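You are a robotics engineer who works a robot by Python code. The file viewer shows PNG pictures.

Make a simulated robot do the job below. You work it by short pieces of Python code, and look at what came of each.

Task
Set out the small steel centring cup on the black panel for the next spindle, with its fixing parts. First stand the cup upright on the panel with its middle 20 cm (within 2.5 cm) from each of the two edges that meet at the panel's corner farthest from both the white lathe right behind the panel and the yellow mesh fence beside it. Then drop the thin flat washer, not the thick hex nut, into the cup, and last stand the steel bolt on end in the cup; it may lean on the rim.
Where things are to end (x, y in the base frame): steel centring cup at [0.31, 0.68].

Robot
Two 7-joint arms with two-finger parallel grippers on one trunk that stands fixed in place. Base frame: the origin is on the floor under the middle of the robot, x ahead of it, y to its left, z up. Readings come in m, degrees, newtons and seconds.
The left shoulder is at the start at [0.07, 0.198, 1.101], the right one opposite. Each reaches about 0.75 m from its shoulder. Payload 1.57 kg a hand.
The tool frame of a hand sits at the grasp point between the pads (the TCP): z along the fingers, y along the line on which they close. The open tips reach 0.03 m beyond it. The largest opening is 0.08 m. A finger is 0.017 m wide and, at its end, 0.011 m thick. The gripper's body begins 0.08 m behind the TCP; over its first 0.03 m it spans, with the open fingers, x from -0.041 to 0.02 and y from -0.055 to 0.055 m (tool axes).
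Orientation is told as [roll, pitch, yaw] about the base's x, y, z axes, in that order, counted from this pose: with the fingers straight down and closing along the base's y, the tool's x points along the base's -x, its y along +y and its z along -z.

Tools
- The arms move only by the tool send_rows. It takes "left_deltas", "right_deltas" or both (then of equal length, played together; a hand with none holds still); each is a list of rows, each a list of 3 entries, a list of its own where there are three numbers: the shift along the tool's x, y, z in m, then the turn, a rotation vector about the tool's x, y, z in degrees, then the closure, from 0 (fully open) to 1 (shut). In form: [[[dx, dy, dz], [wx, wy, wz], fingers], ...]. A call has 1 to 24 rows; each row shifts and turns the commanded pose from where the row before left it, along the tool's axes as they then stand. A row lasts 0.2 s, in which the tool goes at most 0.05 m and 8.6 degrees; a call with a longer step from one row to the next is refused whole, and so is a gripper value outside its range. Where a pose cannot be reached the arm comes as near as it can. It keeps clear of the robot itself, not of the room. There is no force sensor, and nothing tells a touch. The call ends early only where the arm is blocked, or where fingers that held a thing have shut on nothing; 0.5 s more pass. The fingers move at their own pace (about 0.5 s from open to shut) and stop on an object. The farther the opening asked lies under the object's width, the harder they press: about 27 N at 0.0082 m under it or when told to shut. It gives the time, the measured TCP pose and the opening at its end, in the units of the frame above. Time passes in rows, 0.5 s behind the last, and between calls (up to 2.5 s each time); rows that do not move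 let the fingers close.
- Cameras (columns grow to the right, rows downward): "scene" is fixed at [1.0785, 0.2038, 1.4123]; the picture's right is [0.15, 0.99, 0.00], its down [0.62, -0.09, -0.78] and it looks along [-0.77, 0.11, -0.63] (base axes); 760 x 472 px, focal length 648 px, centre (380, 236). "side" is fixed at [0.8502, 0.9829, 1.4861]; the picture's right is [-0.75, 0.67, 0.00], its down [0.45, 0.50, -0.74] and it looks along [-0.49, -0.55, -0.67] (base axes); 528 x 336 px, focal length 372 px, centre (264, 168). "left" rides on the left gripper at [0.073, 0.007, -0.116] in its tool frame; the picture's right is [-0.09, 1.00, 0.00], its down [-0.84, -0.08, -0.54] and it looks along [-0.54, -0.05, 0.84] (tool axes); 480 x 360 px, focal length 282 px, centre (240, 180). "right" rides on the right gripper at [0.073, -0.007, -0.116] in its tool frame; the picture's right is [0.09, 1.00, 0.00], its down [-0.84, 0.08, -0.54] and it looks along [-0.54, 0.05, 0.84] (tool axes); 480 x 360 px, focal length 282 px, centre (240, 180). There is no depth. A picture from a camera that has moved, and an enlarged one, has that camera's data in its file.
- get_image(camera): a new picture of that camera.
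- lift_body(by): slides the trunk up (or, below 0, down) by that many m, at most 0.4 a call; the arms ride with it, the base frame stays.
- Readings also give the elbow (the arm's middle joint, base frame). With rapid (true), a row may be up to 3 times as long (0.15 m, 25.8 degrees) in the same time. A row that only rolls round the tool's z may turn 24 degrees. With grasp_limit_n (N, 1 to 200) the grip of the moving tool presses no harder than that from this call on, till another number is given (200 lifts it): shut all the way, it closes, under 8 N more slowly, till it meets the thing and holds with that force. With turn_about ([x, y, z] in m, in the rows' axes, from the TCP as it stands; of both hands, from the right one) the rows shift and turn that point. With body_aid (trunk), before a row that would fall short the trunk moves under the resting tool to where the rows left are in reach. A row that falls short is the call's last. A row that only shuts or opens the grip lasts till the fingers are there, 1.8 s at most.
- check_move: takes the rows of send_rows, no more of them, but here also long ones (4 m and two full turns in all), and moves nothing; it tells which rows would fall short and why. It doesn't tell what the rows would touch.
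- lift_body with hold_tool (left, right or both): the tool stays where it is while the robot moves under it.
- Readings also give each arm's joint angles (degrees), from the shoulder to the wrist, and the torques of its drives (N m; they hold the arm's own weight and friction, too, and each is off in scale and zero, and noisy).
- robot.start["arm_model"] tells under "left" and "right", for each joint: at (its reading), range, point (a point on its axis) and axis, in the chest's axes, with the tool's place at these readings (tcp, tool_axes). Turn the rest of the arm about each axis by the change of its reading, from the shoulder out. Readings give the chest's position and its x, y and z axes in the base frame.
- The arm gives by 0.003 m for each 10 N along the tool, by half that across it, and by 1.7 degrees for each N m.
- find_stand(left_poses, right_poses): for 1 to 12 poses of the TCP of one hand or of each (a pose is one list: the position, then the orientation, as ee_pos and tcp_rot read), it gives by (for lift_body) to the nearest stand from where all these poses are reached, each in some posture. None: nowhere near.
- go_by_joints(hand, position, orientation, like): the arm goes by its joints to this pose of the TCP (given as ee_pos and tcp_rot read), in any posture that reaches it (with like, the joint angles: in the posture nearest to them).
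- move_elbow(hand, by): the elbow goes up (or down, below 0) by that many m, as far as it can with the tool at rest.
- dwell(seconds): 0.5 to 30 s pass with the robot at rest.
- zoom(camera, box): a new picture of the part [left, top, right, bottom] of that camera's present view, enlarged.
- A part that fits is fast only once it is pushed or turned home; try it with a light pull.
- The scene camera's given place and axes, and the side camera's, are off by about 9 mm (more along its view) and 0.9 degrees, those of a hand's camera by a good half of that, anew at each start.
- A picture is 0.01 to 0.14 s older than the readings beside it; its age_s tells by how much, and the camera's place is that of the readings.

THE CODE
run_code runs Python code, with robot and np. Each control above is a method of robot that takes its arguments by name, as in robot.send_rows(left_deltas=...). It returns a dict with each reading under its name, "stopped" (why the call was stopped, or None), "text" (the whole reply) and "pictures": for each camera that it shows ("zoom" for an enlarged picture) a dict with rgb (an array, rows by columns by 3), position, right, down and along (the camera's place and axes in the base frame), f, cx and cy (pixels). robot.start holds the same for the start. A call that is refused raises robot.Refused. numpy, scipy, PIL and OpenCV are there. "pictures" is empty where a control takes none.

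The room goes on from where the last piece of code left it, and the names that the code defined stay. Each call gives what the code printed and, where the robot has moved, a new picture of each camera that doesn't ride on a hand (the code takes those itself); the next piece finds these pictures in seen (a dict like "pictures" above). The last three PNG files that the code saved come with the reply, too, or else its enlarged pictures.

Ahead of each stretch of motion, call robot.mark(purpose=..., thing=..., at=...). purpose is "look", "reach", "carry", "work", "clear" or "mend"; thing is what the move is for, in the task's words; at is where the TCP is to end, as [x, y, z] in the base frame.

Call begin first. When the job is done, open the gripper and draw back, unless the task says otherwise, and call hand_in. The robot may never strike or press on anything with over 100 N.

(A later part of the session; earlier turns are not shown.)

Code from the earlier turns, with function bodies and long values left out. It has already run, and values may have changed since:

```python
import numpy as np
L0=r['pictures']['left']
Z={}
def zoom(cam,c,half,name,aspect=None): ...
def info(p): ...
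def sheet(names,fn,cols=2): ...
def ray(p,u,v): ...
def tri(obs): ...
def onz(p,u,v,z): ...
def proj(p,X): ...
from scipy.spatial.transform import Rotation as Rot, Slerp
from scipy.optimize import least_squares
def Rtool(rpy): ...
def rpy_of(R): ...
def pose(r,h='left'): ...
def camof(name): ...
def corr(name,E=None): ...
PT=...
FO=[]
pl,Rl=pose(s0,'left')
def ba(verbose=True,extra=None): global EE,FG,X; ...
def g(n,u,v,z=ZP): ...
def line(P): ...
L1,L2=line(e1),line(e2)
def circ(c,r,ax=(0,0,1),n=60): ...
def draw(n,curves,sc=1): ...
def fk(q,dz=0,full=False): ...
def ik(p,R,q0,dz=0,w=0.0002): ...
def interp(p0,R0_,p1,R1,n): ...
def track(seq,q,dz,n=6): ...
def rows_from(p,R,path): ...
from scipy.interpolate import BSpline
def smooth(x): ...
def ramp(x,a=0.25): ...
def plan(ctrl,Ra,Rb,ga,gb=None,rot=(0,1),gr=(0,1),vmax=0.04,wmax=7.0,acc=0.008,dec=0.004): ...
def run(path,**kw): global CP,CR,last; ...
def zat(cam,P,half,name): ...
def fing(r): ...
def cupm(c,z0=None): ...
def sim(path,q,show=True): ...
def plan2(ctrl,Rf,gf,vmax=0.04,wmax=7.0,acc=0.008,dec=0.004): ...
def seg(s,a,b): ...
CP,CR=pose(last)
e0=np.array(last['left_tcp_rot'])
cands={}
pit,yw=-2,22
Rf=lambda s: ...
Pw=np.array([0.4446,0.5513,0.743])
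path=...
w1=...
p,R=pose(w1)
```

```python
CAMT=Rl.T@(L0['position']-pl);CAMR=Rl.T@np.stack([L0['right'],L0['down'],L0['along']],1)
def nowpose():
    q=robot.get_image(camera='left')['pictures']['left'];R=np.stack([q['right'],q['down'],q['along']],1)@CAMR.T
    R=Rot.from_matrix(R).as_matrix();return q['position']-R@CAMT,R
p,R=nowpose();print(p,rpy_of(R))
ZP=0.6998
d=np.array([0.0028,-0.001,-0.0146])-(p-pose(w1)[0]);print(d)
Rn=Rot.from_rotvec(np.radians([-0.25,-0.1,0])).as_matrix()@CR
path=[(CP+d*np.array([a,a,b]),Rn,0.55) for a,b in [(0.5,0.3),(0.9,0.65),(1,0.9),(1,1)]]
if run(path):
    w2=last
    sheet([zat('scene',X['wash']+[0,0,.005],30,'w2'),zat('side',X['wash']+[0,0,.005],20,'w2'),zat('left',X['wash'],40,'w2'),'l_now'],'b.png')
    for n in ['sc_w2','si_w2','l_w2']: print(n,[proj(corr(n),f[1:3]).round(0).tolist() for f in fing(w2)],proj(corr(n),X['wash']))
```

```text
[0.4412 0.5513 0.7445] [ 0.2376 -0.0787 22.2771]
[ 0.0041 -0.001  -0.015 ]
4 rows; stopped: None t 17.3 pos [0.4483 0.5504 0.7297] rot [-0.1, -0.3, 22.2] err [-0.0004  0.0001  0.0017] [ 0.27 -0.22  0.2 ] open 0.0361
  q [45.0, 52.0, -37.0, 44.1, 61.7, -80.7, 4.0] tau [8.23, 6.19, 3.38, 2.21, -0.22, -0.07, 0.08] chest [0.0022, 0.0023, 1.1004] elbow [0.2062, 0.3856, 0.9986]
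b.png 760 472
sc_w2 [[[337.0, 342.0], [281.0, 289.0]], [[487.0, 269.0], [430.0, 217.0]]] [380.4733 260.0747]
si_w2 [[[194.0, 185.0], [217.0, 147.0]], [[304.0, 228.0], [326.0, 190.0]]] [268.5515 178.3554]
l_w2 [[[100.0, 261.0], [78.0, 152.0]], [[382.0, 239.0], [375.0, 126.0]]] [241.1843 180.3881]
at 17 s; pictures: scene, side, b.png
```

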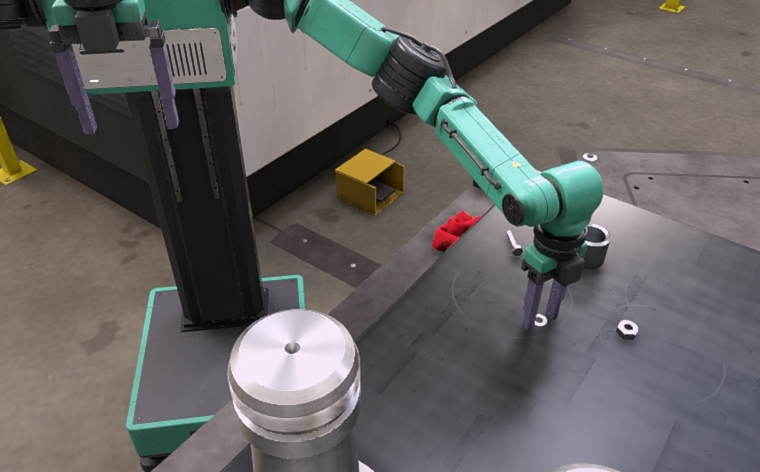

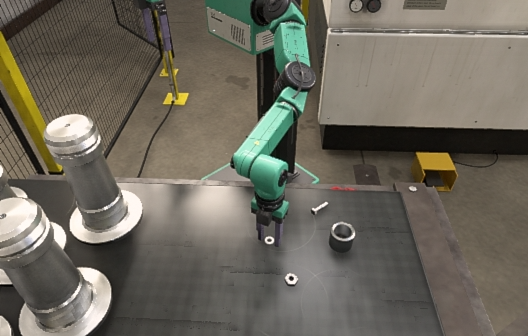

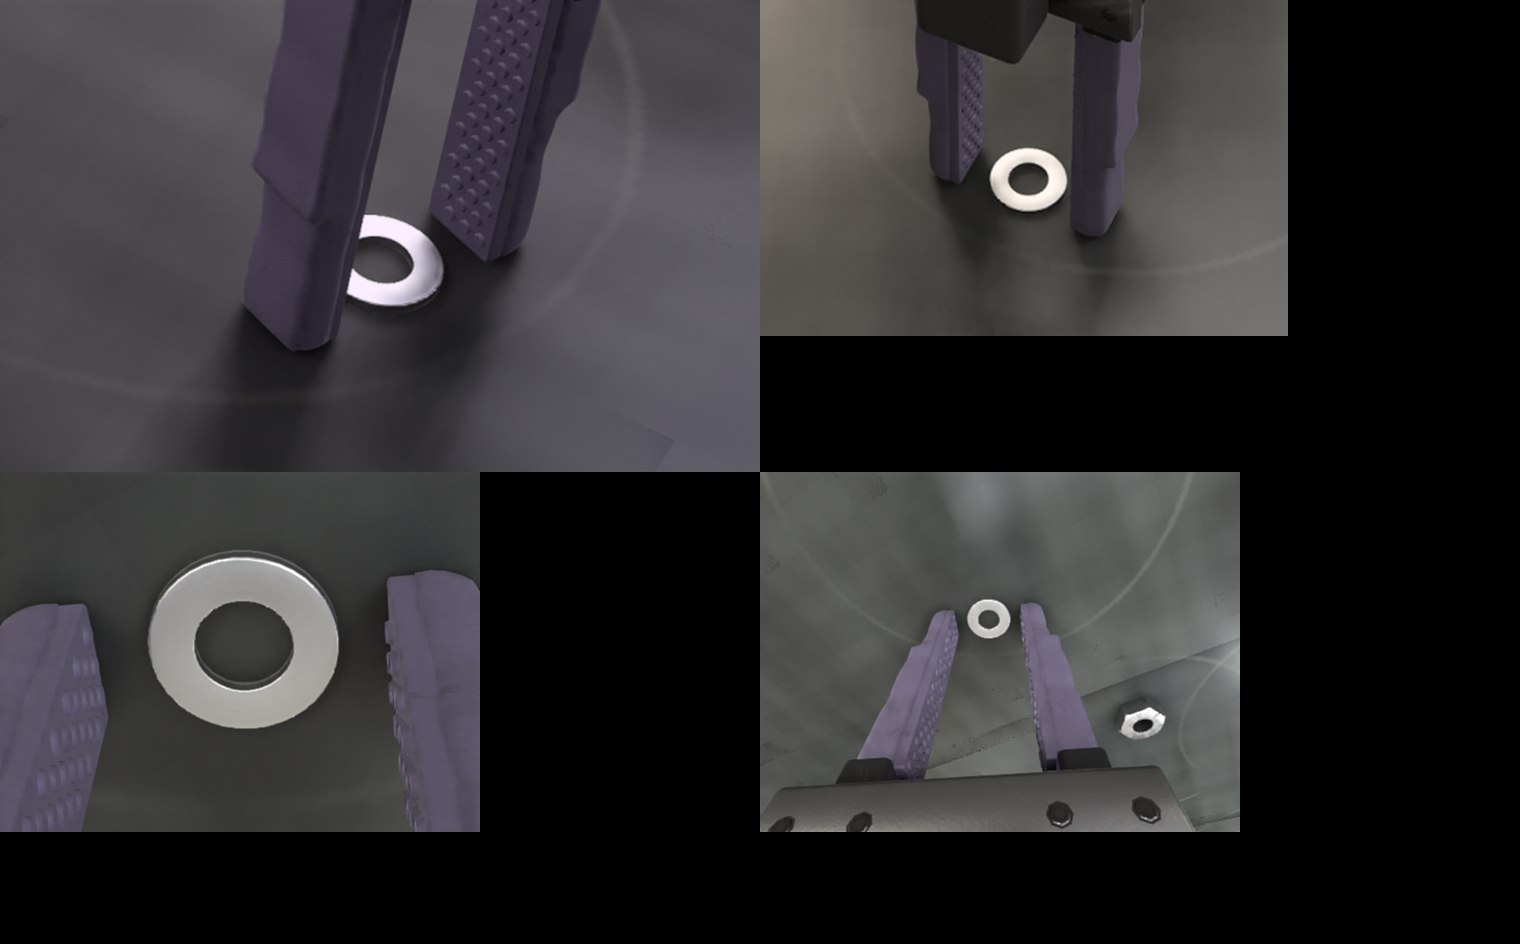

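```python
print('washer',tri([(corr('sc_w2'),380.5,260),(corr('si_w2'),268.5,179),(corr('l_w2'),244,173.5)]),tri([(corr('sc_w2'),380.5,260),(corr('si_w2'),268.5,179)]))
print('f--',tri([(corr('sc_w2'),337,336),(corr('si_w2'),199,181),(corr('l_w2'),108,246)]),tri([(corr('sc_w2'),337,336),(corr('si_w2'),199,181)]))
print('f+-',tri([(corr('si_w2'),222,143),(corr('l_w2'),86,133)]))
print('f-+',tri([(corr('sc_w2'),487,261),(corr('si_w2'),311,226)]))
print('f++',tri([(corr('sc_w2'),430,210),(corr('l_w2'),387,106)]))
p,R=nowpose();print(p,rpy_of(R))
sheet([zat('scene',X['wash']+[0,0,.005],30,'w3'),zat('side',X['wash']+[0,0,.005],20,'w3'),zat('left',X['wash'],40,'w3')],'b.png')
print(Z['l_w3']['position'],Z['l_w2']['position'],Z['l_w3']['cx'],Z['l_w3']['cy'],Z['l_w2']['cx'],Z['l_w2']['cy'])
```

```text
washer (array([0.4447, 0.5507, 0.7017]), [0.0002, 0.0004, 0.0003]) (array([0.4452, 0.5507, 0.7023]), [0.0001, 0.0001])
f-- (array([0.4609, 0.5364, 0.7005]), [0.0004, 0.0005, 0.0004]) (array([0.4615, 0.5364, 0.7012]), [0.0003, 0.0003])
f+- (array([0.4456, 0.5301, 0.7005]), [0.0004, 0.0004])
f-+ (array([0.4468, 0.5716, 0.7007]), [0.0, 0.0])
f++ (array([0.4313, 0.5657, 0.6997]), [0.0002, 0.0002])
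[0.4448 0.5509 0.7302] [-0.1219 -0.3874 22.2009]
b.png 760 472
[0.3752 0.5293 0.8458] [0.3752 0.5293 0.8458] 294.0 319.5 294.0 319.5
at 17 s; pictures: b.png
```

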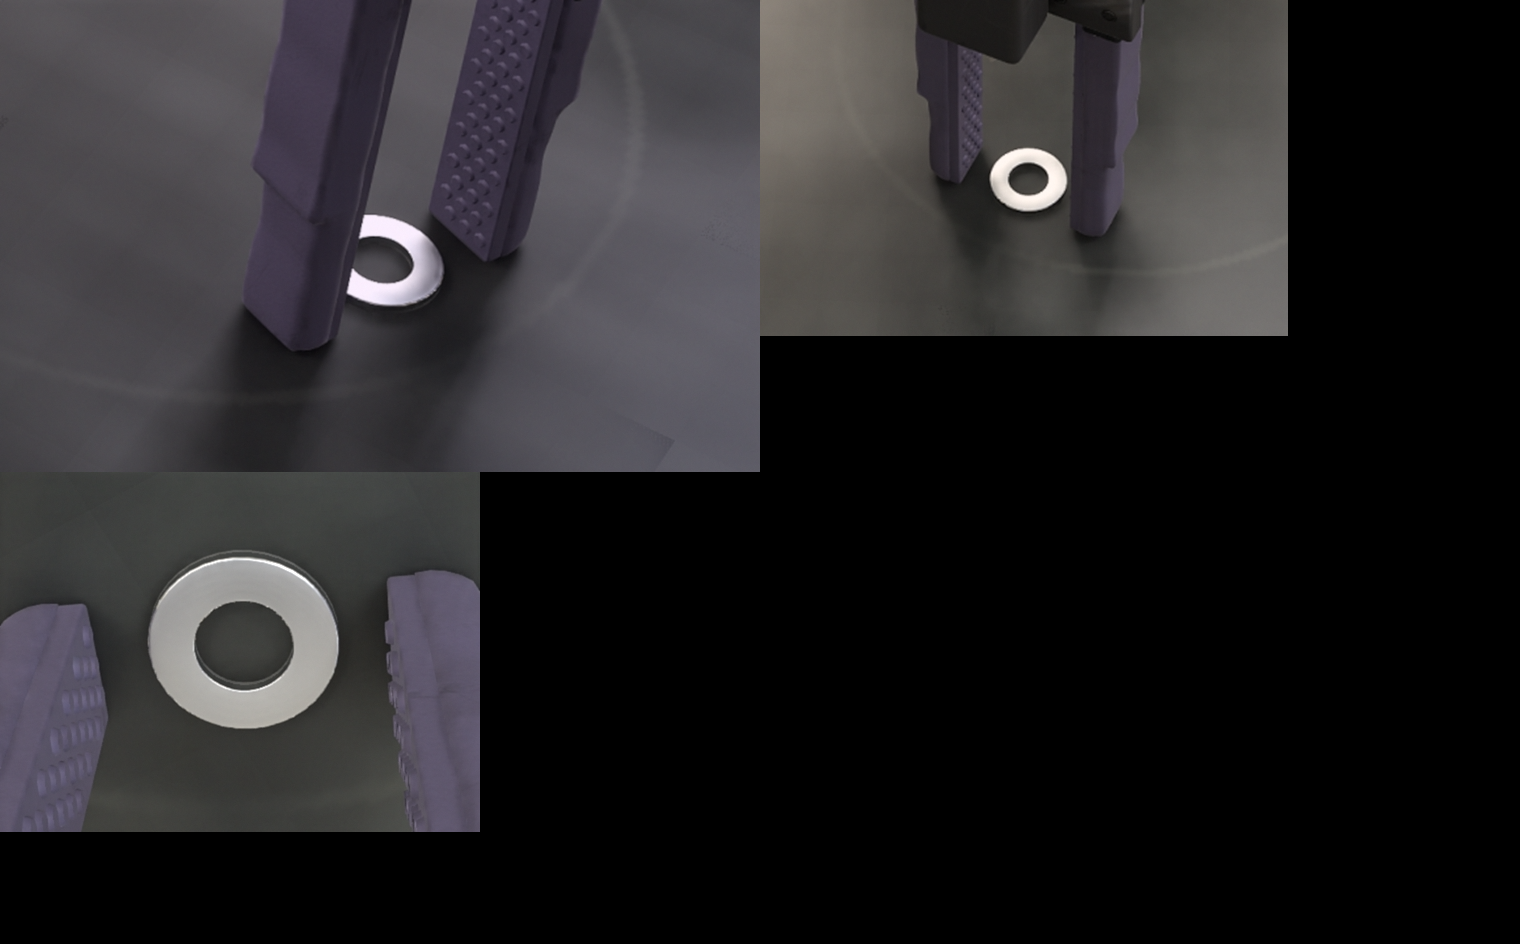

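```python
r=run([(CP,CR,1.0)],grasp_limit_n=10);w4=last
sheet([zat('scene',X['wash']+[0,0,.005],30,'w4'),zat('side',X['wash']+[0,0,.005],20,'w4'),zat('left',X['wash'],40,'w4')],'b.png')
CUP=tri([(corr('sc_g3'),403.5,172),(corr('si_g3'),275.8,138)]);print(CUP)
CUP=CUP[0];sheet([draw(n,cupm(CUP,CUP[2]-0.05)) for n in ['sc_g3','si_g3','l_g3']],'a.png')
print([(CUP[:2]-c)@n for c,n in (L1,L2)])
```

```text
1 rows; stopped: None t 19.1 pos [0.4483 0.5502 0.7297] rot [-0.1, -0.1, 22.0] err [-0.0004 -0.0001  0.0017] [ 0.19 -0.03  0.  ] open 0.0234
  q [45.8, 51.4, -37.3, 42.8, 61.5, -80.8, 3.3] tau [8.81, 6.1, 3.29, 2.42, -0.47, 0.38, -0.02] chest [0.0018, 0.0021, 1.1003] elbow [0.2094, 0.3813, 0.9975]
b.png 760 472
(array([0.3144, 0.6789, 0.7498]), [0.0003, 0.0003])
a.png 760 472
[np.float64(0.19803688615740758), np.float64(0.1962521155568585)]
at 19 s; pictures: scene, side, b.png, a.png
```

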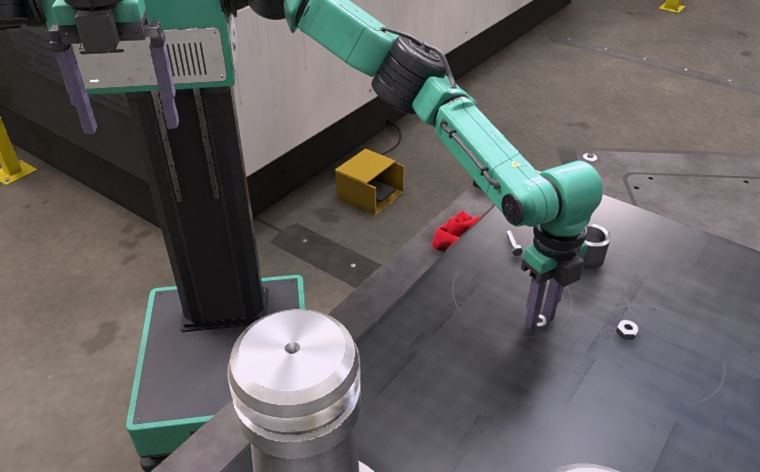

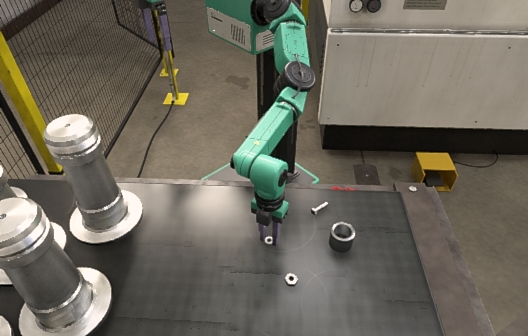

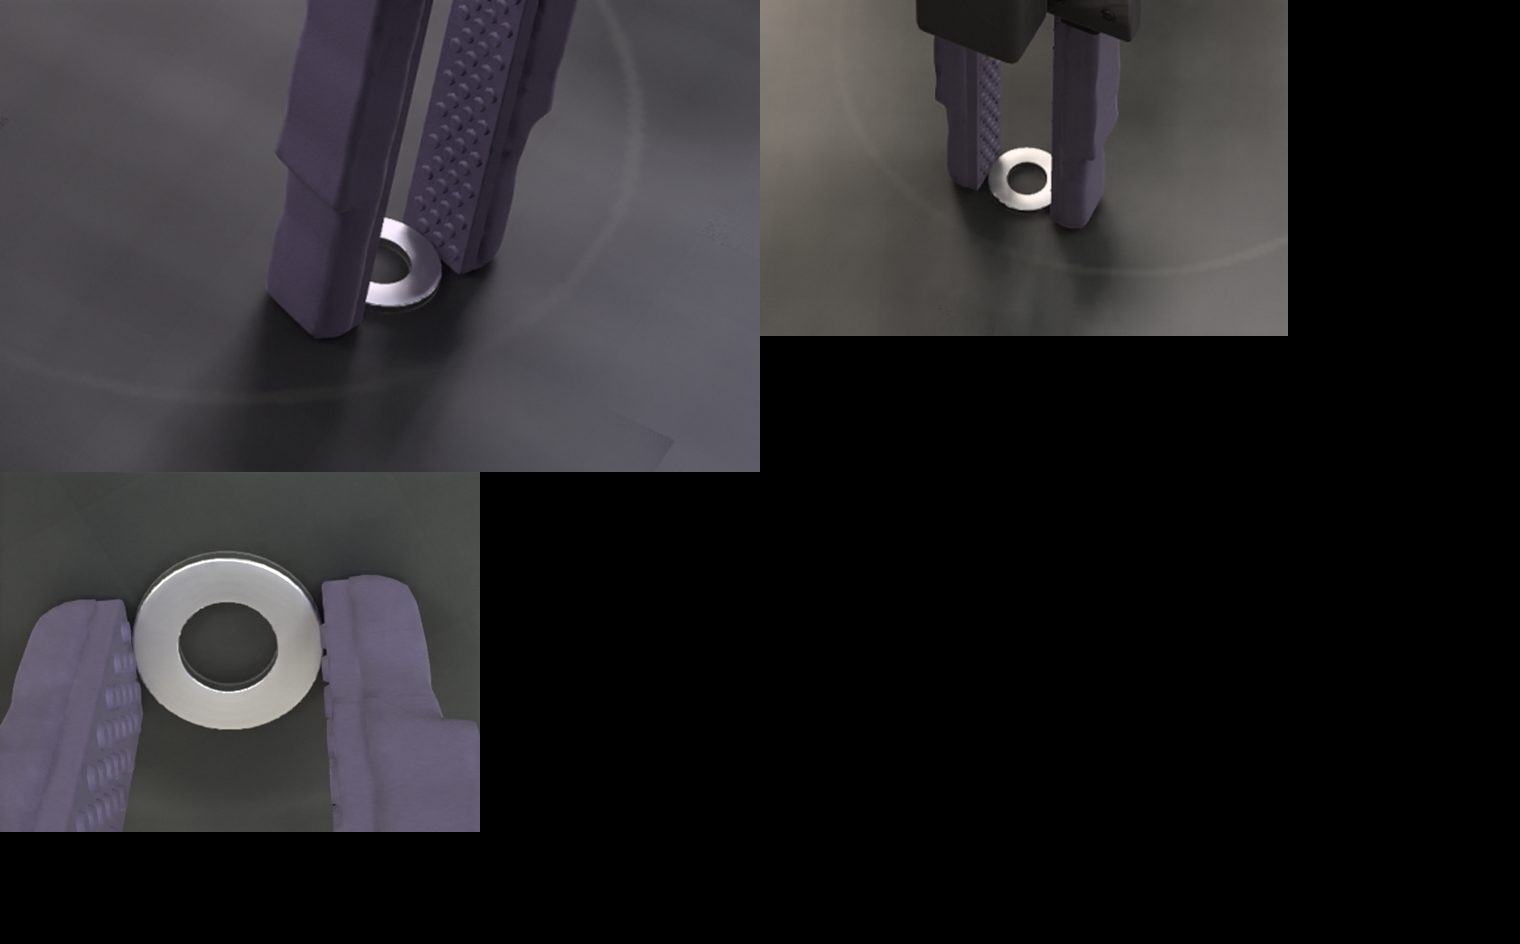

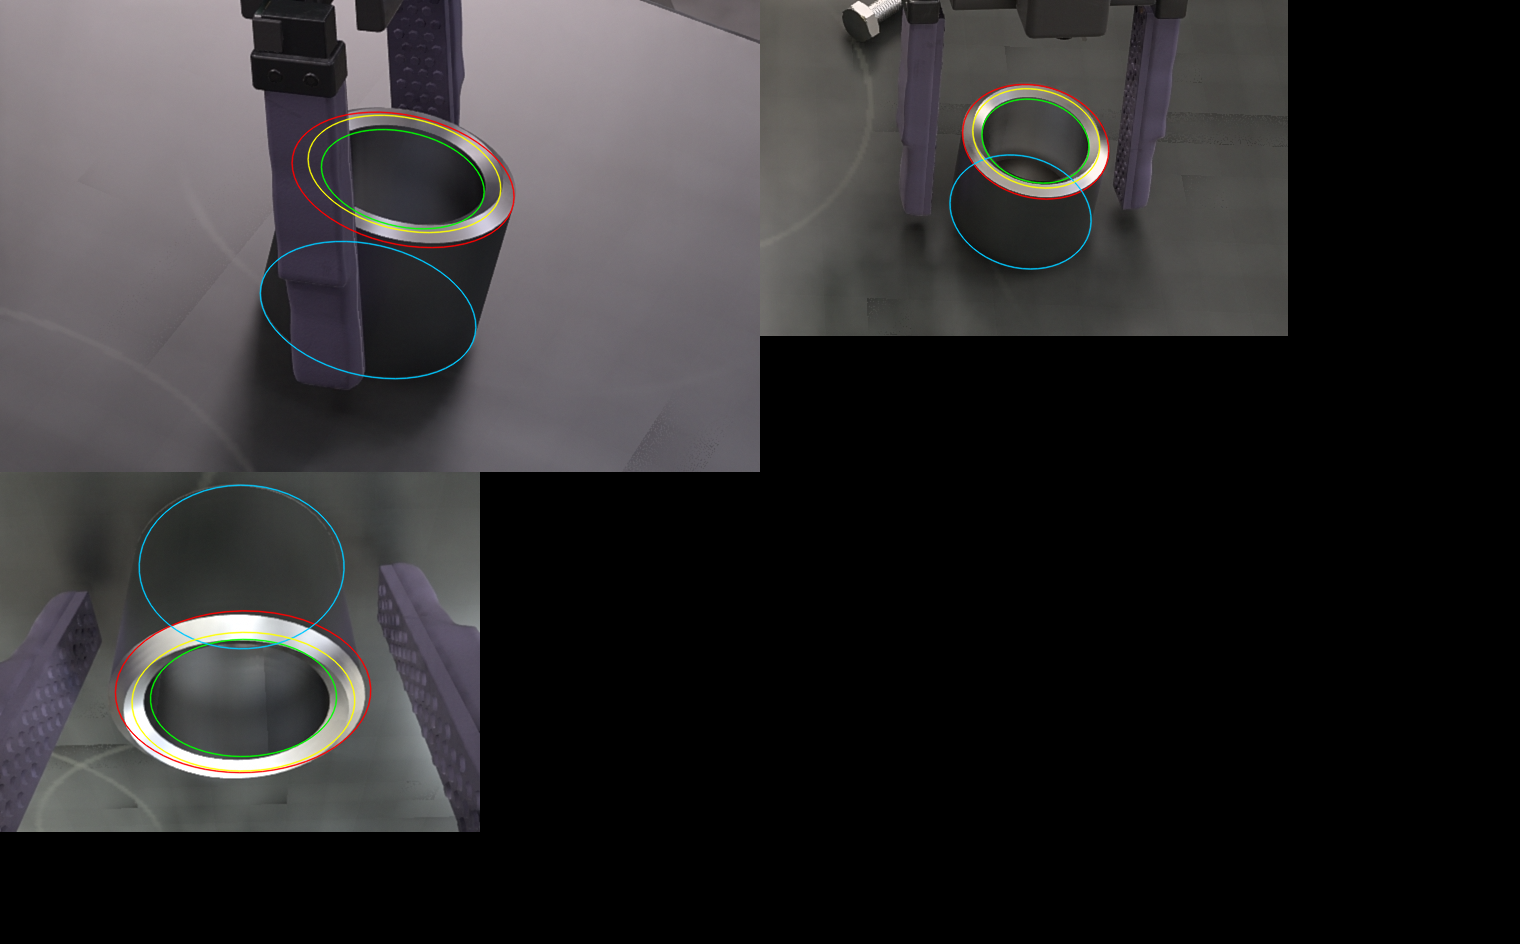

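```python
CP=CP+[-0.0022,0.0007,0]
CUP=np.array([0.3144,0.6785,0.7505])
Rd=Rot.from_rotvec(np.radians(3.5)*np.array([np.sin(np.radians(55)),-np.cos(np.radians(55)),0])).as_matrix()@Rtool([0,0,22]);print(Rd[:,2])
Pd=CUP+[0,0,0.006]-Rd@np.array([0.001,0,0.0288]);print(Pd)
path=plan([CP,CP+[0,0,0.03],CP+[-0.01,0.01,0.08],Pd+[0,0,0.03],Pd+[0,0,0.012],Pd],CR,Rd,1,rot=(0.2,0.8),vmax=0.035,acc=0.004,dec=0.003)
print(len(path));sim(path,last['left_joint angles'])
robot.mark(purpose='carry',thing='thin flat washer',at=Pd.tolist())
if run(path):
    d1=last
    sheet([zat('scene',CUP,36,'d1'),zat('side',CUP,28,'d1'),zat('left',CUP,70,'d1'),'l_now'],'b.png')
```

```text
[ 0.035   0.05   -0.9981]
[0.3143 0.6774 0.7853]
18
[0.4465 0.551  0.7304] [-0.  0. 22.] [ 45.  52. -37.  43.  62. -81.   3.] 0.0
[0.4464 0.5511 0.7364] [-0.  0. 22.] [ 45.  53. -36.  45.  62. -82.   4.] 0.0
[0.446  0.5515 0.746 ] [-0.  0. 22.] [ 44.  54. -36.  48.  62. -83.   5.] 0.0
[0.445  0.5525 0.7594] [-0.  0. 22.] [ 44.  56. -35.  51.  63. -85.   6.] 0.0
[0.4427 0.5548 0.7761] [-0.  0. 22.] [ 43.  58. -34.  54.  64. -88.   7.] 0.0
[0.4358 0.5615 0.7939] [-0. -0. 22.] [ 42.  61. -32.  57.  65. -90.   7.] 0.0
[0.4197 0.5769 0.8038] [ 0. -1. 22.] [ 39.  65. -30.  60.  68. -90.   6.] 0.0
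[0.3999 0.5958 0.809 ] [ 1. -1. 22.] [ 34.  70. -28.  62.  71. -88.   5.] 0.0
[0.3808 0.6141 0.8113] [ 1. -2. 22.] [ 30.  74. -27.  63.  74. -85.   3.] 0.0
[0.3635 0.6305 0.8123] [ 2. -2. 22.] [ 25.  77. -25.  63.  78. -83.   1.] 0.0
[0.3483 0.645  0.8127] [ 2. -3. 22.] [ 22.  80. -25.  61.  81. -80.  -2.] 0.0
[0.3351 0.6577 0.8125] [ 2. -3. 22.] [ 21.  81. -25.  59.  83. -79.  -5.] 0.0
[0.3239 0.6683 0.8114] [ 2. -3. 22.] [ 21.  81. -25.  56.  83. -79.  -8.] 0.0
[0.3151 0.6767 0.8081] [ 2. -3. 22.] [ 21.  80. -25.  53.  83. -79. -10.] 0.0
[0.3143 0.6774 0.7985] [ 2. -3. 22.] [ 22.  79. -25.  52.  82. -78. -11.] 0.0
[0.3143 0.6774 0.7913] [ 2. -3. 22.] [ 22.  78. -25.  51.  81. -77. -12.] 0.0
[0.3143 0.6774 0.7869] [ 2. -3. 22.] [ 23.  77. -26.  50.  81. -77. -12.] 0.0
[0.3143 0.6774 0.7853] [ 2. -3. 22.] [ 23.  77. -26.  50.  81. -77. -12.] 0.0
18 rows; stopped: None t 22.9 pos [0.3145 0.6775 0.7848] rot [2.0, -2.8, 22.3] err [ 0.0002  0.0001 -0.0005] [0.03 0.16 0.35] open 0.0233
  q [20.7, 78.2, -25.5, 51.9, 82.3, -76.4, -10.2] tau [5.15, 12.98, 5.06, 0.48, -0.61, 0.25, 0.06] chest [0.0026, 0.0028, 1.1004] elbow [0.1198, 0.4396, 1.0477]
b.png 760 472
at 23 s; pictures: scene, side, b.png
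```

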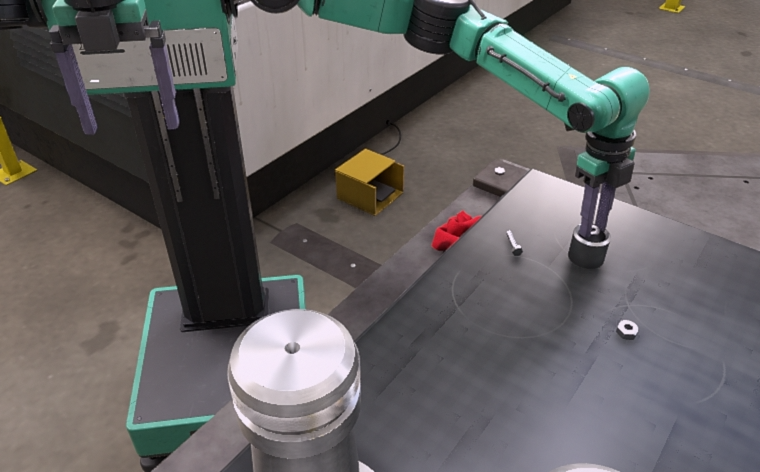

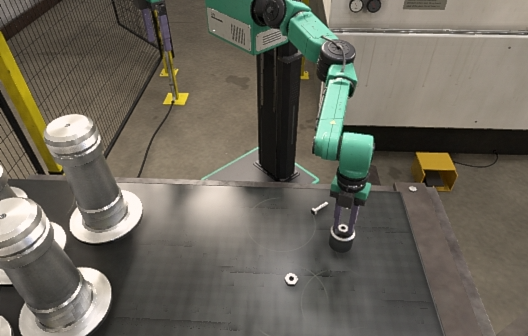

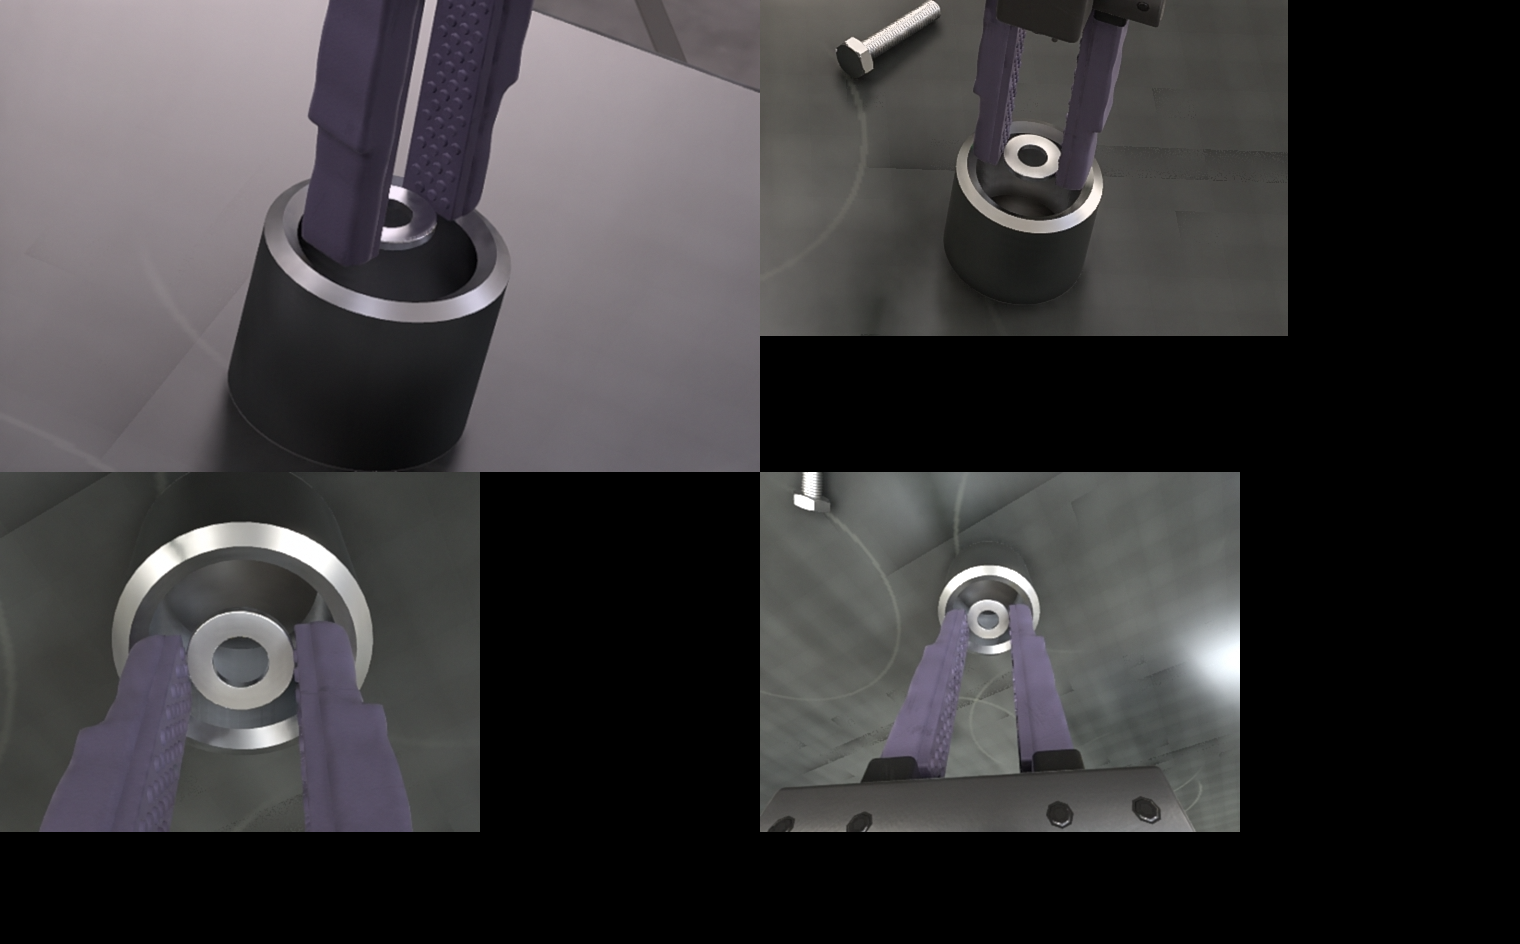

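```python
wv=tri([(corr('sc_d1'),387,214),(corr('si_d1'),272.5,156),(corr('l_d1'),241,190)]);print(wv)
if np.linalg.norm(wv[0][:2]-CUP[:2])<0.005:
    robot.mark(purpose='clear',thing='thin flat washer',at=CP.tolist())
    run([(CP,CR,0.57)]);d2=last
    sheet([zat('scene',CUP,36,'d2'),zat('side',CUP,28,'d2'),zat('left',CUP-[0,0,.02],50,'d2'),'l_now'],'b.png')
```

```text
(array([0.3127, 0.6776, 0.7584]), [0.0001, 0.0003, 0.0002])
1 rows; stopped: None t 23.7 pos [0.3144 0.6789 0.7854] rot [2.0, -2.8, 22.3] err [0.0001 0.0015 0.0001] [0.03 0.16 0.35] open 0.0343
  q [22.0, 77.5, -25.7, 50.9, 81.4, -76.9, -10.7] tau [5.14, 12.54, 4.86, 0.63, -0.67, 0.22, 0.03] chest [0.0024, 0.0026, 1.1004] elbow [0.1192, 0.4386, 1.0492]
b.png 760 472
at 24 s; pictures: scene, side, b.png
```

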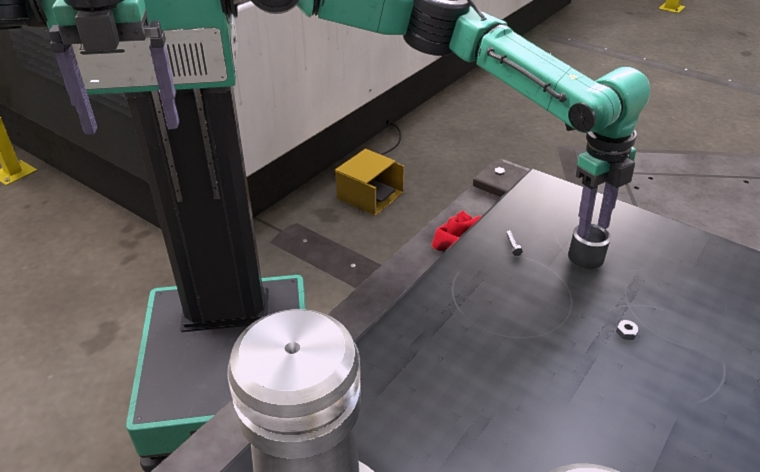

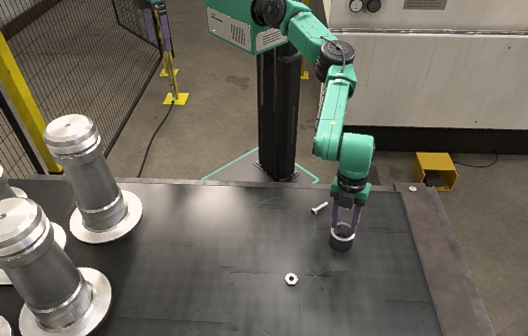

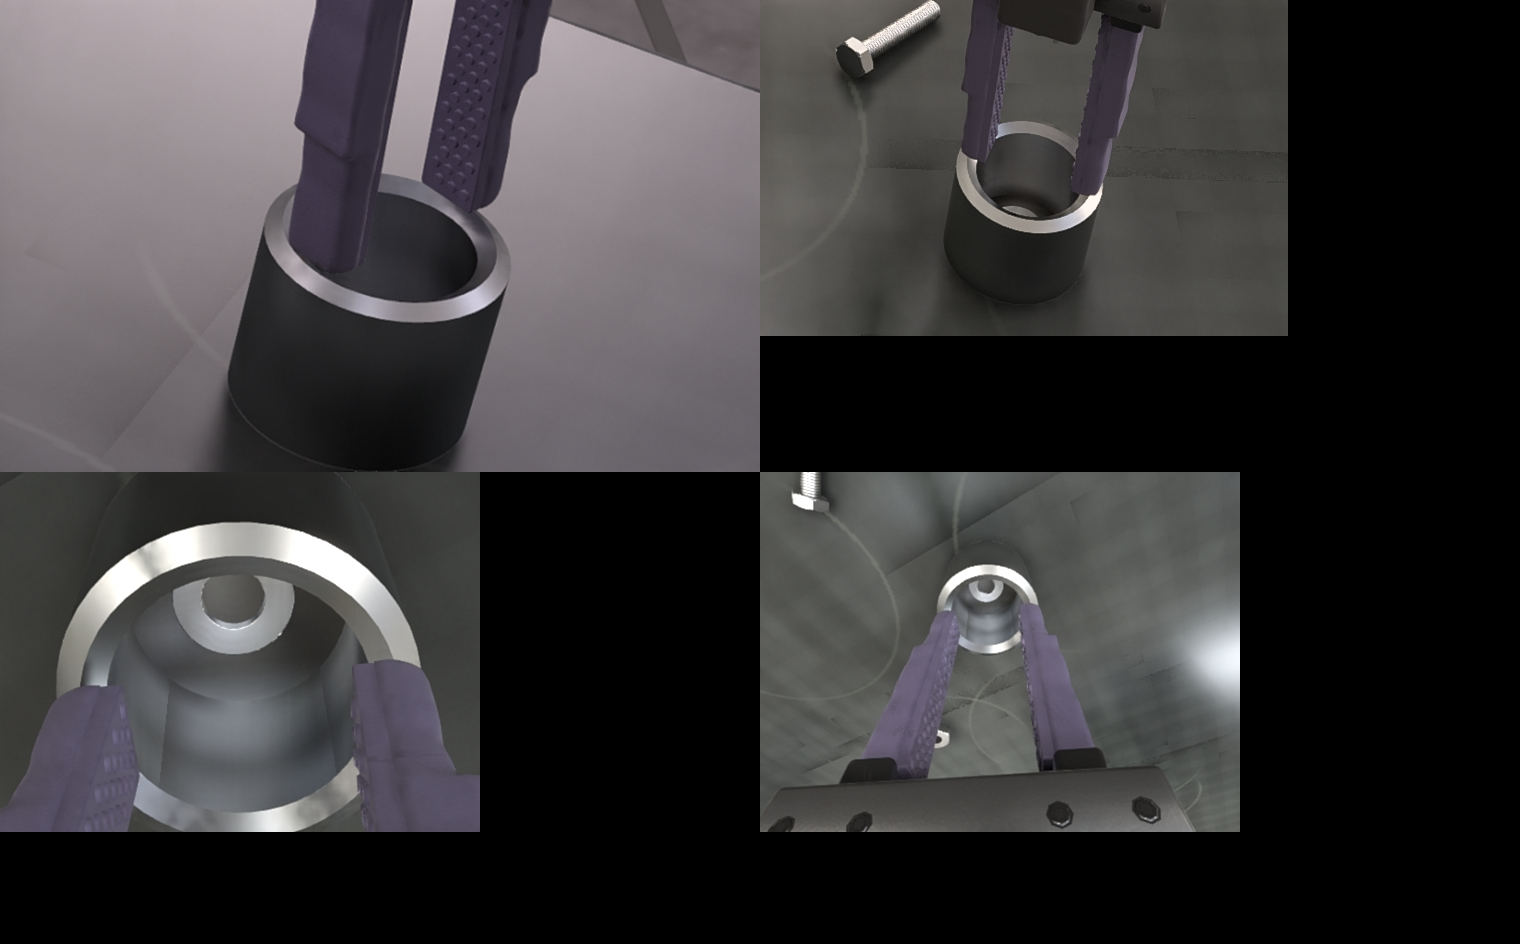

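```python
def fitcirc(obs,r,x0):
    def f(x):
        out=[]
        for n,u,v in obs:
            out.append(np.linalg.norm(onz(corr(n),u,v,x[2])[:2]-x[:2])-r)
        return np.array(out)*1000
    s=least_squares(f,x0);return s.x,s.fun.round(2)
WC=fitcirc([('l_d2',173,124),('l_d2',294.5,124),('l_d2',234,182.5),('si_d2',256,206.5),('si_d2',244,208),('si_d2',279,216)],0.012,[0.314,0.678,0.71]);print(WC)
WC=WC[0]
sheet([draw(n,[circ(WC,0.012),circ([*CUP[:2],WC[2]-0.0025],0.022),circ(CUP,0.026)]) for n in ['l_d2','si_d2']],'a.png')
hf=tri([(corr('sc_bolt'),409,306),(corr('si_bolt'),214,202)])[0];tp=tri([(corr('sc_bolt'),339,157),(corr('si_bolt'),331,130)])[0]
ab=(hf-tp)/np.linalg.norm(hf-tp);print(hf,tp,ab,np.linalg.norm(hf-tp));byaw=np.degrees(np.arctan2(ab[1],ab[0]))
def boltplan(al,yaw2):
    Rb=Rtool([0,-al,byaw]);apex=tp+ab*0.0055;apex[2]=ZP+0.0008
    Pb=apex-Rb@np.array([0.008,0,0.0297])
    pa=plan([CP,CP+[0,0,0.012],CP+[-0.03,-0.04,0.02],Pb+[-0.012,0,0.055],Pb+[-0.006,0,0.03],Pb+[-0.002,0,0.01]],CR,Rb,0.57,0.62,rot=(0.05,0.85),acc=0.007,dec=0.003)
    Re=Rtool([0,94-al,yaw2]);hT=Rb.T@(hf-Pb);Pe=WC-Re@hT
    Pe2=Pe+[0,0,0.055]
    pb=plan([Pb,Pb+[0,0,0.03],Pb+[0,0,0.10],Pe2+[-0.02,-0.03,0.02],Pe2+[0,0,0.012],Pe2],Rb,Re,1,rot=(0.1,0.85),wmax=8,acc=0.006,dec=0.004)
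    return Pb,Rb,Pe,Re,pa,pb
for al,y2 in [(40,-70),(35,-70),(30,-70),(40,-55),(40,-90)]:
    Pb,Rb,Pe,Re,pa,pb=boltplan(al,y2)
    full=pa+[(Pb,Rb,0.6)]+pb+[(Pe,Re,1)]
    Q=sim(full,last['left_joint angles'],show=(al,y2)==(40,-70))
    sub=pa[1::2]+[(Pb,Rb,0.6)]+pb[2::2]+[(Pe,Re,1)]
    print(al,y2,len(pa),len(pb),len(sub),Re@Rb.T@ab,Q[len(pa)].round(),Q[-1].round(),robot.check_move(left_deltas=rows_from(CP,CR,sub[:24]))['text'])
```

```text
(array([0.3129, 0.6772, 0.7095]), array([ 0.28, -0.37,  0.1 , -0.15, -0.43,  0.58]))
a.png 528 360
[0.2946 0.5644 0.709 ] [0.2383 0.5668 0.7048] [ 0.9964 -0.0429  0.0734] 0.056429082379441775
[0.314  0.677  0.7888] [ 2. -3. 22.] [ 19.  79. -25.  53.  84. -76. -10.] 0.0
[0.3101 0.6718 0.7958] [ 2. -3. 22.] [ 13.  85. -27.  59.  91. -73.  -7.] 0.0
[0.301  0.6597 0.8008] [ 2. -4. 21.] [ 11.  97. -39.  69. 106. -62.  -6.] 0.0
[0.2921 0.6482 0.8023] [ 1. -8. 19.] [ 13. 105. -49.  78. 115. -52.  -8.] 0.0
[0.2836 0.638  0.802 ] [ -0. -12.  16.] [ 16. 111. -57.  85. 122. -43. -13.] 0.0
[0.2737 0.6266 0.8005] [ -1. -17.  13.] [ 21. 115. -65.  91. 128. -35. -21.] 0.0
[0.2643 0.6161 0.7983] [ -1. -21.  10.] [ 27. 118. -73.  96. 133. -30. -30.] 0.0
[0.2557 0.6067 0.7957] [ -1. -25.   8.] [ 34. 120. -80.  98. 137. -26. -39.] 0.0
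[0.2479 0.5983 0.7931] [ -1. -29.   5.] [ 42. 121. -87. 100. 141. -25. -48.] 0.0
[0.2409 0.5907 0.7904] [ -1. -33.   3.] [ 50. 123. -93. 101. 144. -25. -56.] 0.0
[0.2347 0.5838 0.7875] [ -1. -36.   1.] [ 57. 125. -99. 101. 146. -26. -63.] 0.0
[0.2276 0.5757 0.7829] [ -0. -38.  -1.] [  63.  127. -103.  102.  148.  -27.  -69.] 0.0
[0.2216 0.5673 0.7729] [ -0. -40.  -2.] [  68.  128. -108.  102.  148.  -27.  -74.] 0.0
[0.2242 0.5671 0.7608] [ -0. -40.  -2.] [  70.  126. -111.  100.  149.  -26.  -76.] 0.0
[0.2262 0.5671 0.7513] [ -0. -40.  -2.] [  72.  125. -113.   99.  149.  -25.  -77.] 0.0
[0.2277 0.5671 0.7444] [ -0. -40.  -2.] [  74.  124. -115.   98.  149.  -25.  -77.] 0.0
[0.2285 0.5671 0.7401] [ -0. -40.  -2.] [  75.  123. -116.   97.  150.  -25.  -78.] 0.0
[0.2289 0.5671 0.7385] [ -0. -40.  -2.] [  75.  123. -116.   97.  150.  -25.  -78.] 0.0
[0.2309 0.5671 0.7285] [  0. -40.  -2.] [  77.  122. -119.   95.  150.  -24.  -79.] 0.0
[0.2309 0.5671 0.732 ] [  0. -40.  -2.] [  76.  122. -118.   96.  150.  -24.  -79.] 0.0
[0.2309 0.5671 0.7413] [  0. -40.  -2.] [  74.  123. -115.   97.  149.  -25.  -77.] 0.0
[0.2309 0.5671 0.7565] [  0. -40.  -3.] [  70.  125. -111.  100.  148.  -25.  -75.] 0.0
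[0.2309 0.5671 0.7713] [  3. -37.  -6.] [  62.  125. -104.  104.  145.  -24.  -70.] 0.0
[0.2309 0.5671 0.7814] [  5. -33. -10.] [ 53. 126. -97. 107. 140. -22. -65.] 0.0
[0.2309 0.5671 0.7904] [  8. -27. -14.] [ 42. 126. -89. 111. 135. -20. -59.] 0.0
[0.2311 0.5673 0.7991] [ 11. -21. -19.] [ 29. 128. -81. 114. 128. -18. -52.] 0.0
[0.2326 0.5686 0.8079] [ 12. -14. -23.] [ 17. 131. -72. 117. 122. -16. -45.] 0.0
[0.2357 0.5711 0.8159] [ 14.  -7. -27.] [  5. 134. -65. 119. 116. -14. -38.] 0.0
[0.2402 0.5748 0.8227] [ 15.  -0. -31.] [ -6. 138. -59. 120. 111. -13. -32.] 0.0
[0.2457 0.5793 0.8281] [ 15.   7. -34.] [-15. 142. -54. 120. 106. -13. -27.] 0.0
[0.2519 0.5844 0.8322] [ 15.  14. -38.] [-23. 145. -50. 119. 101. -14. -22.] 0.0
[0.2585 0.5897 0.8352] [ 15.  21. -42.] [-26. 146. -47. 118.  94. -19. -17.] 0.0
[0.2652 0.5953 0.8374] [ 14.  28. -46.] [-29. 146. -43. 117.  89. -25. -16.] 0.0
[0.2716 0.6006 0.839 ] [ 12.  34. -50.] [-33. 146. -40. 116.  86. -31. -16.] 0.0
[0.2773 0.6054 0.8404] [ 10.  40. -54.] [-36. 146. -37. 114.  84. -36. -16.] 0.0
[0.2829 0.6103 0.8416] [  8.  45. -59.] [-39. 146. -34. 112.  82. -40. -17.] 0.0
[0.2891 0.6158 0.8427] [  5.  49. -63.] [-43. 146. -32. 110.  81. -43. -18.] 0.0
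[0.2965 0.6229 0.8436] [  2.  52. -67.] [-46. 146. -30. 107.  81. -46. -20.] 0.0
[0.3075 0.6349 0.8436] [ -0.  54. -70.] [-49. 145. -28. 103.  82. -47. -24.] 0.0
[0.3152 0.6459 0.8404] [ -0.  54. -70.] [-52. 144. -27.  98.  84. -47. -26.] 0.0
[0.3197 0.6526 0.8346] [ -0.  54. -70.] [-54. 143. -25.  95.  84. -47. -28.] 0.0
[0.321  0.6545 0.829 ] [ -0.  54. -70.] [-56. 142. -24.  93.  85. -47. -28.] 0.0
[0.3211 0.6547 0.8267] [ -0.  54. -70.] [-57. 142. -24.  93.  84. -47. -28.] 0.0
[0.3211 0.6547 0.7717] [ -0.  54. -70.] [-65. 124.  -5.  86.  68. -59. -28.] 0.0031
40 -70 18 24 22 [ 0.0012 -0.0034 -1.    ] [  77.  122. -119.   95.  150.  -24.  -79.] [-65. 124.  -5.  86.  68. -59. -28.] every row is in reach
35 -70 17 24 21 [ 0.0012 -0.0034 -1.    ] [  66.  118. -111.   97.  147.  -21.  -71.] [-65. 123.  -5.  88.  63. -62. -23.] every row is in reach
30 -70 16 24 21 [ 0.0012 -0.0034 -1.    ] [  53.  116. -102.   99.  143.  -20.  -62.] [-65. 123.  -6.  90.  59. -65. -20.] every row is in reach
40 -55 18 23 22 [ 0.0021 -0.003  -1.    ] [  77.  122. -119.   95.  150.  -24.  -79.] [-65. 125.  -2.  81.  82. -62. -30.] every row is in reach
40 -90 18 25 23 [ 0.     -0.0036 -1.    ] [  77.  122. -119.   95.  150.  -24.  -79.] [-44. 110. -21.  97.  34. -57. -28.] every row is in reach
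at 24 s; pictures: scene, side, a.png
```

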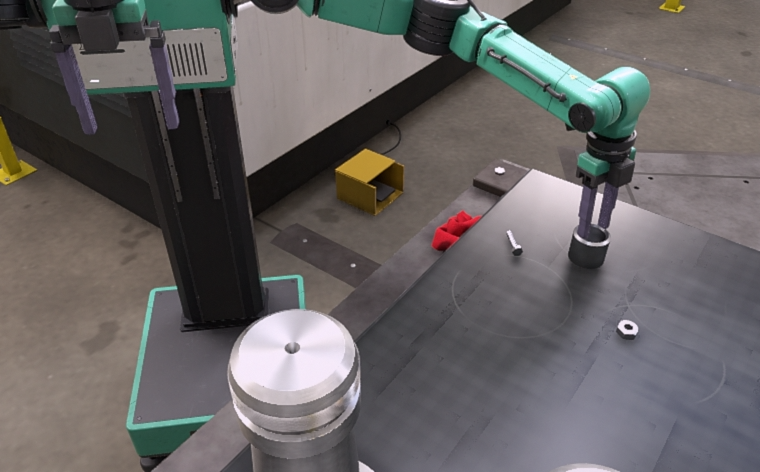

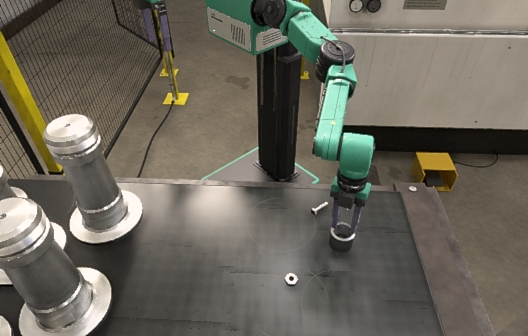

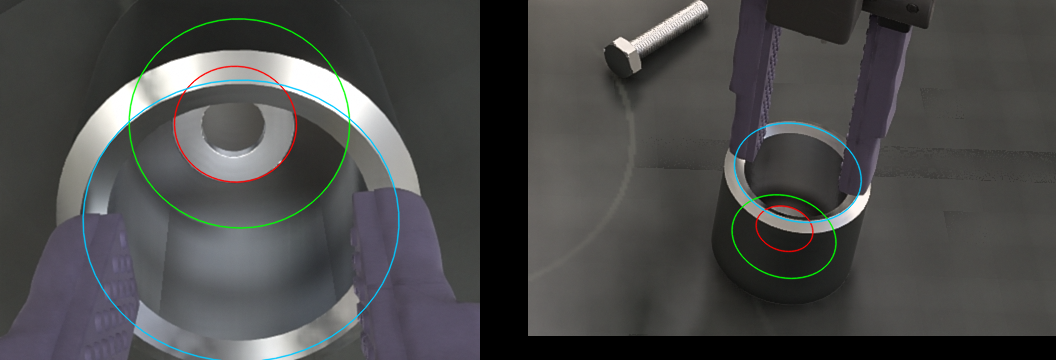

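```python
def plan3(f,gf,vmax=0.04,wmax=7.5,acc=0.007,dec=0.004,N=300):
    ss=np.linspace(0,1,N);PR=[f(x) for x in ss];P=np.array([p for p,_ in PR]);Rs=Rot.from_matrix(np.array([R for _,R in PR]))
    da=np.degrees((Rs[:-1].inv()*Rs[1:]).magnitude());ds=np.linalg.norm(np.diff(P,axis=0),axis=1)
    u=np.concatenate([[0],np.cumsum(np.maximum(np.maximum(ds,da/wmax*vmax),1e-7))]);U=u[-1];um=(u[1:]+u[:-1])/2
    v=np.minimum(vmax,np.minimum(np.sqrt(2*acc*um),np.sqrt(2*dec*(U-um))))
    t=np.concatenate([[0],np.cumsum(np.diff(u)/v)]);n=int(np.ceil(t[-1]))
    return [(*f(x),float(gf(x))) for x in np.interp(np.arange(1,n+1)/n*t[-1],t,ss)]
def curve(ctrl):
    C=np.array(ctrl,float);k=min(2,len(C)-1)
    kn=np.concatenate([[0]*k,np.linspace(0,1,len(C)-k+1),[1]*k]);P=BSpline(kn,C,k)(np.linspace(0,1,500))
    s=np.concatenate([[0],np.cumsum(np.linalg.norm(np.diff(P,axis=0),axis=1))]);s/=s[-1]
    return lambda x:np.array([np.interp(x,s,P[:,i]) for i in range(3)])
def carry(Pb,Rb,al,y2,hT,ya=0.35):
    h0=Pb+Rb@hT;h1=np.array([WC[0],WC[1],0.765])
    cv=curve([h0,h0+[0,0,0.03],h0+[0.005,0.03,0.07],h1+[0,-0.02,0.018],h1+[0,0,0.008],h1])
    def f(s):
        R=Rtool([0,-al+94*seg(s,0.15,0.95),byaw+(y2-byaw)*seg(s,ya,0.97)]);return cv(s)-R@hT,R
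    return plan3(f,lambda s:1,wmax=8.2,acc=0.007,dec=0.006)
qb={}
for al,y2,ya in [(40,-75,0.35),(40,-75,0.2),(40,-60,0.35),(35,-75,0.35)]:
    Pb,Rb,Pe,Re,pa,_=boltplan(al,y2);hT=Rb.T@(hf-Pb)
    if al not in qb: qb[al]=sim(pa+[(Pb,Rb,0.6)],last['left_joint angles'],show=False)[-1]
    pb=carry(Pb,Rb,al,y2,hT,ya);q=qb[al].copy();Q=[]
    for p,R,_ in pb+[(Pe,Re,1)]:
        q,ep,_=ik(p,R,q);Q.append(q)
        if (al,y2,ya)==(40,-75,0.35): print(p,rpy_of(R).round(),p+R@hT,q.round(),round(ep,4))
    Q=np.array(Q);sub=pa[1::2]+[(Pb,Rb,0.6)]+pb[2::2]+[(Pe,Re,1)]
    print(al,y2,ya,len(pb),Q.min(0).round(),Q.max(0).round(),robot.check_move(left_deltas=rows_from(CP,CR,sub[:24]))['text'])
```

```text
[0.2309 0.5672 0.7326] [  0. -40.  -2.] [0.2946 0.5645 0.7131] [  78.  121. -119.   94.  150.  -25.  -79.] 0.0
[0.231  0.5681 0.7431] [  0. -40.  -2.] [0.2947 0.5654 0.7236] [  75.  122. -116.   96.  149.  -26.  -77.] 0.0
[0.2318 0.5719 0.7596] [ -0. -39.  -2.] [0.2953 0.5691 0.7395] [  71.  123. -111.   97.  148.  -27.  -74.] 0.0
[0.2346 0.5772 0.7768] [  0. -35.  -2.] [0.2962 0.5745 0.7515] [  60.  123. -102.  100.  143.  -27.  -64.] 0.0
[0.2385 0.582  0.7908] [ -0. -29.  -2.] [0.2971 0.5795 0.7591] [ 49. 122. -92. 102. 137. -28. -53.] 0.0
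[0.244  0.5875 0.8043] [  0. -21.  -3.] [0.298  0.585  0.7653] [ 40. 121. -82. 102. 129. -34. -41.] 0.0
[0.2509 0.5953 0.8161] [  0. -14.  -5.] [0.2992 0.5912 0.7703] [ 35. 119. -74.  98. 122. -43. -35.] 0.0
[0.2582 0.6039 0.8252] [ 0. -7. -9.] [0.3004 0.5974 0.7739] [ 32. 114. -67.  93. 117. -53. -34.] 0.0
[0.2655 0.612  0.8319] [  0.  -1. -14.] [0.3015 0.6031 0.7764] [ 30. 110. -60.  88. 110. -63. -35.] 0.0
[0.273  0.6192 0.837 ] [  0.   5. -19.] [0.3027 0.6087 0.7782] [ 29. 105. -54.  84. 103. -71. -38.] 0.0
[0.2806 0.6252 0.8411] [  0.  10. -25.] [0.3038 0.6144 0.7796] [ 29.  99. -49.  81.  95. -79. -40.] 0.0
[0.2882 0.6301 0.8442] [ -0.  16. -31.] [0.305  0.6202 0.7805] [ 30.  93. -46.  78.  85. -86. -43.] 0.0
[0.2956 0.6337 0.8464] [ -0.  22. -36.] [0.3063 0.626  0.781 ] [ 32.  89. -45.  77.  76. -92. -47.] 0.0
[0.3024 0.6363 0.8476] [  0.  27. -42.] [0.3075 0.6318 0.7813] [ 33.  85. -45.  77.  68. -95. -50.] 0.0
[0.3085 0.6378 0.8482] [  0.  33. -47.] [0.3086 0.6376 0.7815] [ 34.  83. -47.  79.  61. -96. -52.] 0.0
[0.3135 0.6385 0.8479] [  0.  38. -53.] [0.3098 0.6435 0.7816] [ 33.  82. -49.  81.  55. -97. -53.] 0.0
[0.3172 0.639  0.847 ] [ -0.  43. -58.] [0.3108 0.6493 0.7814] [ 32.  83. -51.  84.  49. -96. -54.] 0.0
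[0.319  0.64   0.8456] [ -0.  47. -63.] [0.3117 0.6547 0.781 ] [ 30.  84. -53.  88.  45. -94. -54.] 0.0
[0.3198 0.6418 0.8439] [ -0.  50. -68.] [0.3124 0.66   0.7802] [ 28.  86. -54.  91.  42. -91. -53.] 0.0
[0.3199 0.6445 0.8416] [  0.  52. -71.] [0.3128 0.6655 0.7787] [ 26.  87. -56.  93.  39. -89. -53.] 0.0
[0.3194 0.6487 0.8377] [  0.  54. -74.] [0.3129 0.6714 0.7754] [ 25.  88. -57.  93.  37. -87. -52.] 0.0
[0.3191 0.6535 0.8308] [ -0.  54. -75.] [0.3129 0.6766 0.7685] [ 24.  88. -58.  92.  36. -84. -52.] 0.0
[0.3191 0.6541 0.8272] [ -0.  54. -75.] [0.3129 0.6772 0.765 ] [ 24.  87. -58.  91.  36. -84. -52.] 0.0
[0.3191 0.6541 0.7717] [ -0.  54. -75.] [0.3129 0.6772 0.7095] [ 23.  79. -61.  82.  31. -80. -49.] 0.0
40 -75 0.35 23 [  23.   79. -119.   77.   31.  -97.  -79.] [ 78. 123. -45. 102. 150. -25. -34.] every row is in reach
40 -75 0.2 22 [  30.   80. -119.   81.   33.  -91.  -79.] [ 78. 123. -58.  99. 150. -25. -48.] every row is in reach
40 -60 0.35 21 [  28.   66. -119.   63.   35. -103.  -79.] [ 78. 123. -45. 102. 150. -25. -32.] every row is in reach
35 -75 0.35 23 [  22.   75. -111.   76.   26. -100.  -71.] [ 66. 121. -41. 102. 147. -22. -30.] every row is in reach
at 24 s; pictures: scene, side
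```

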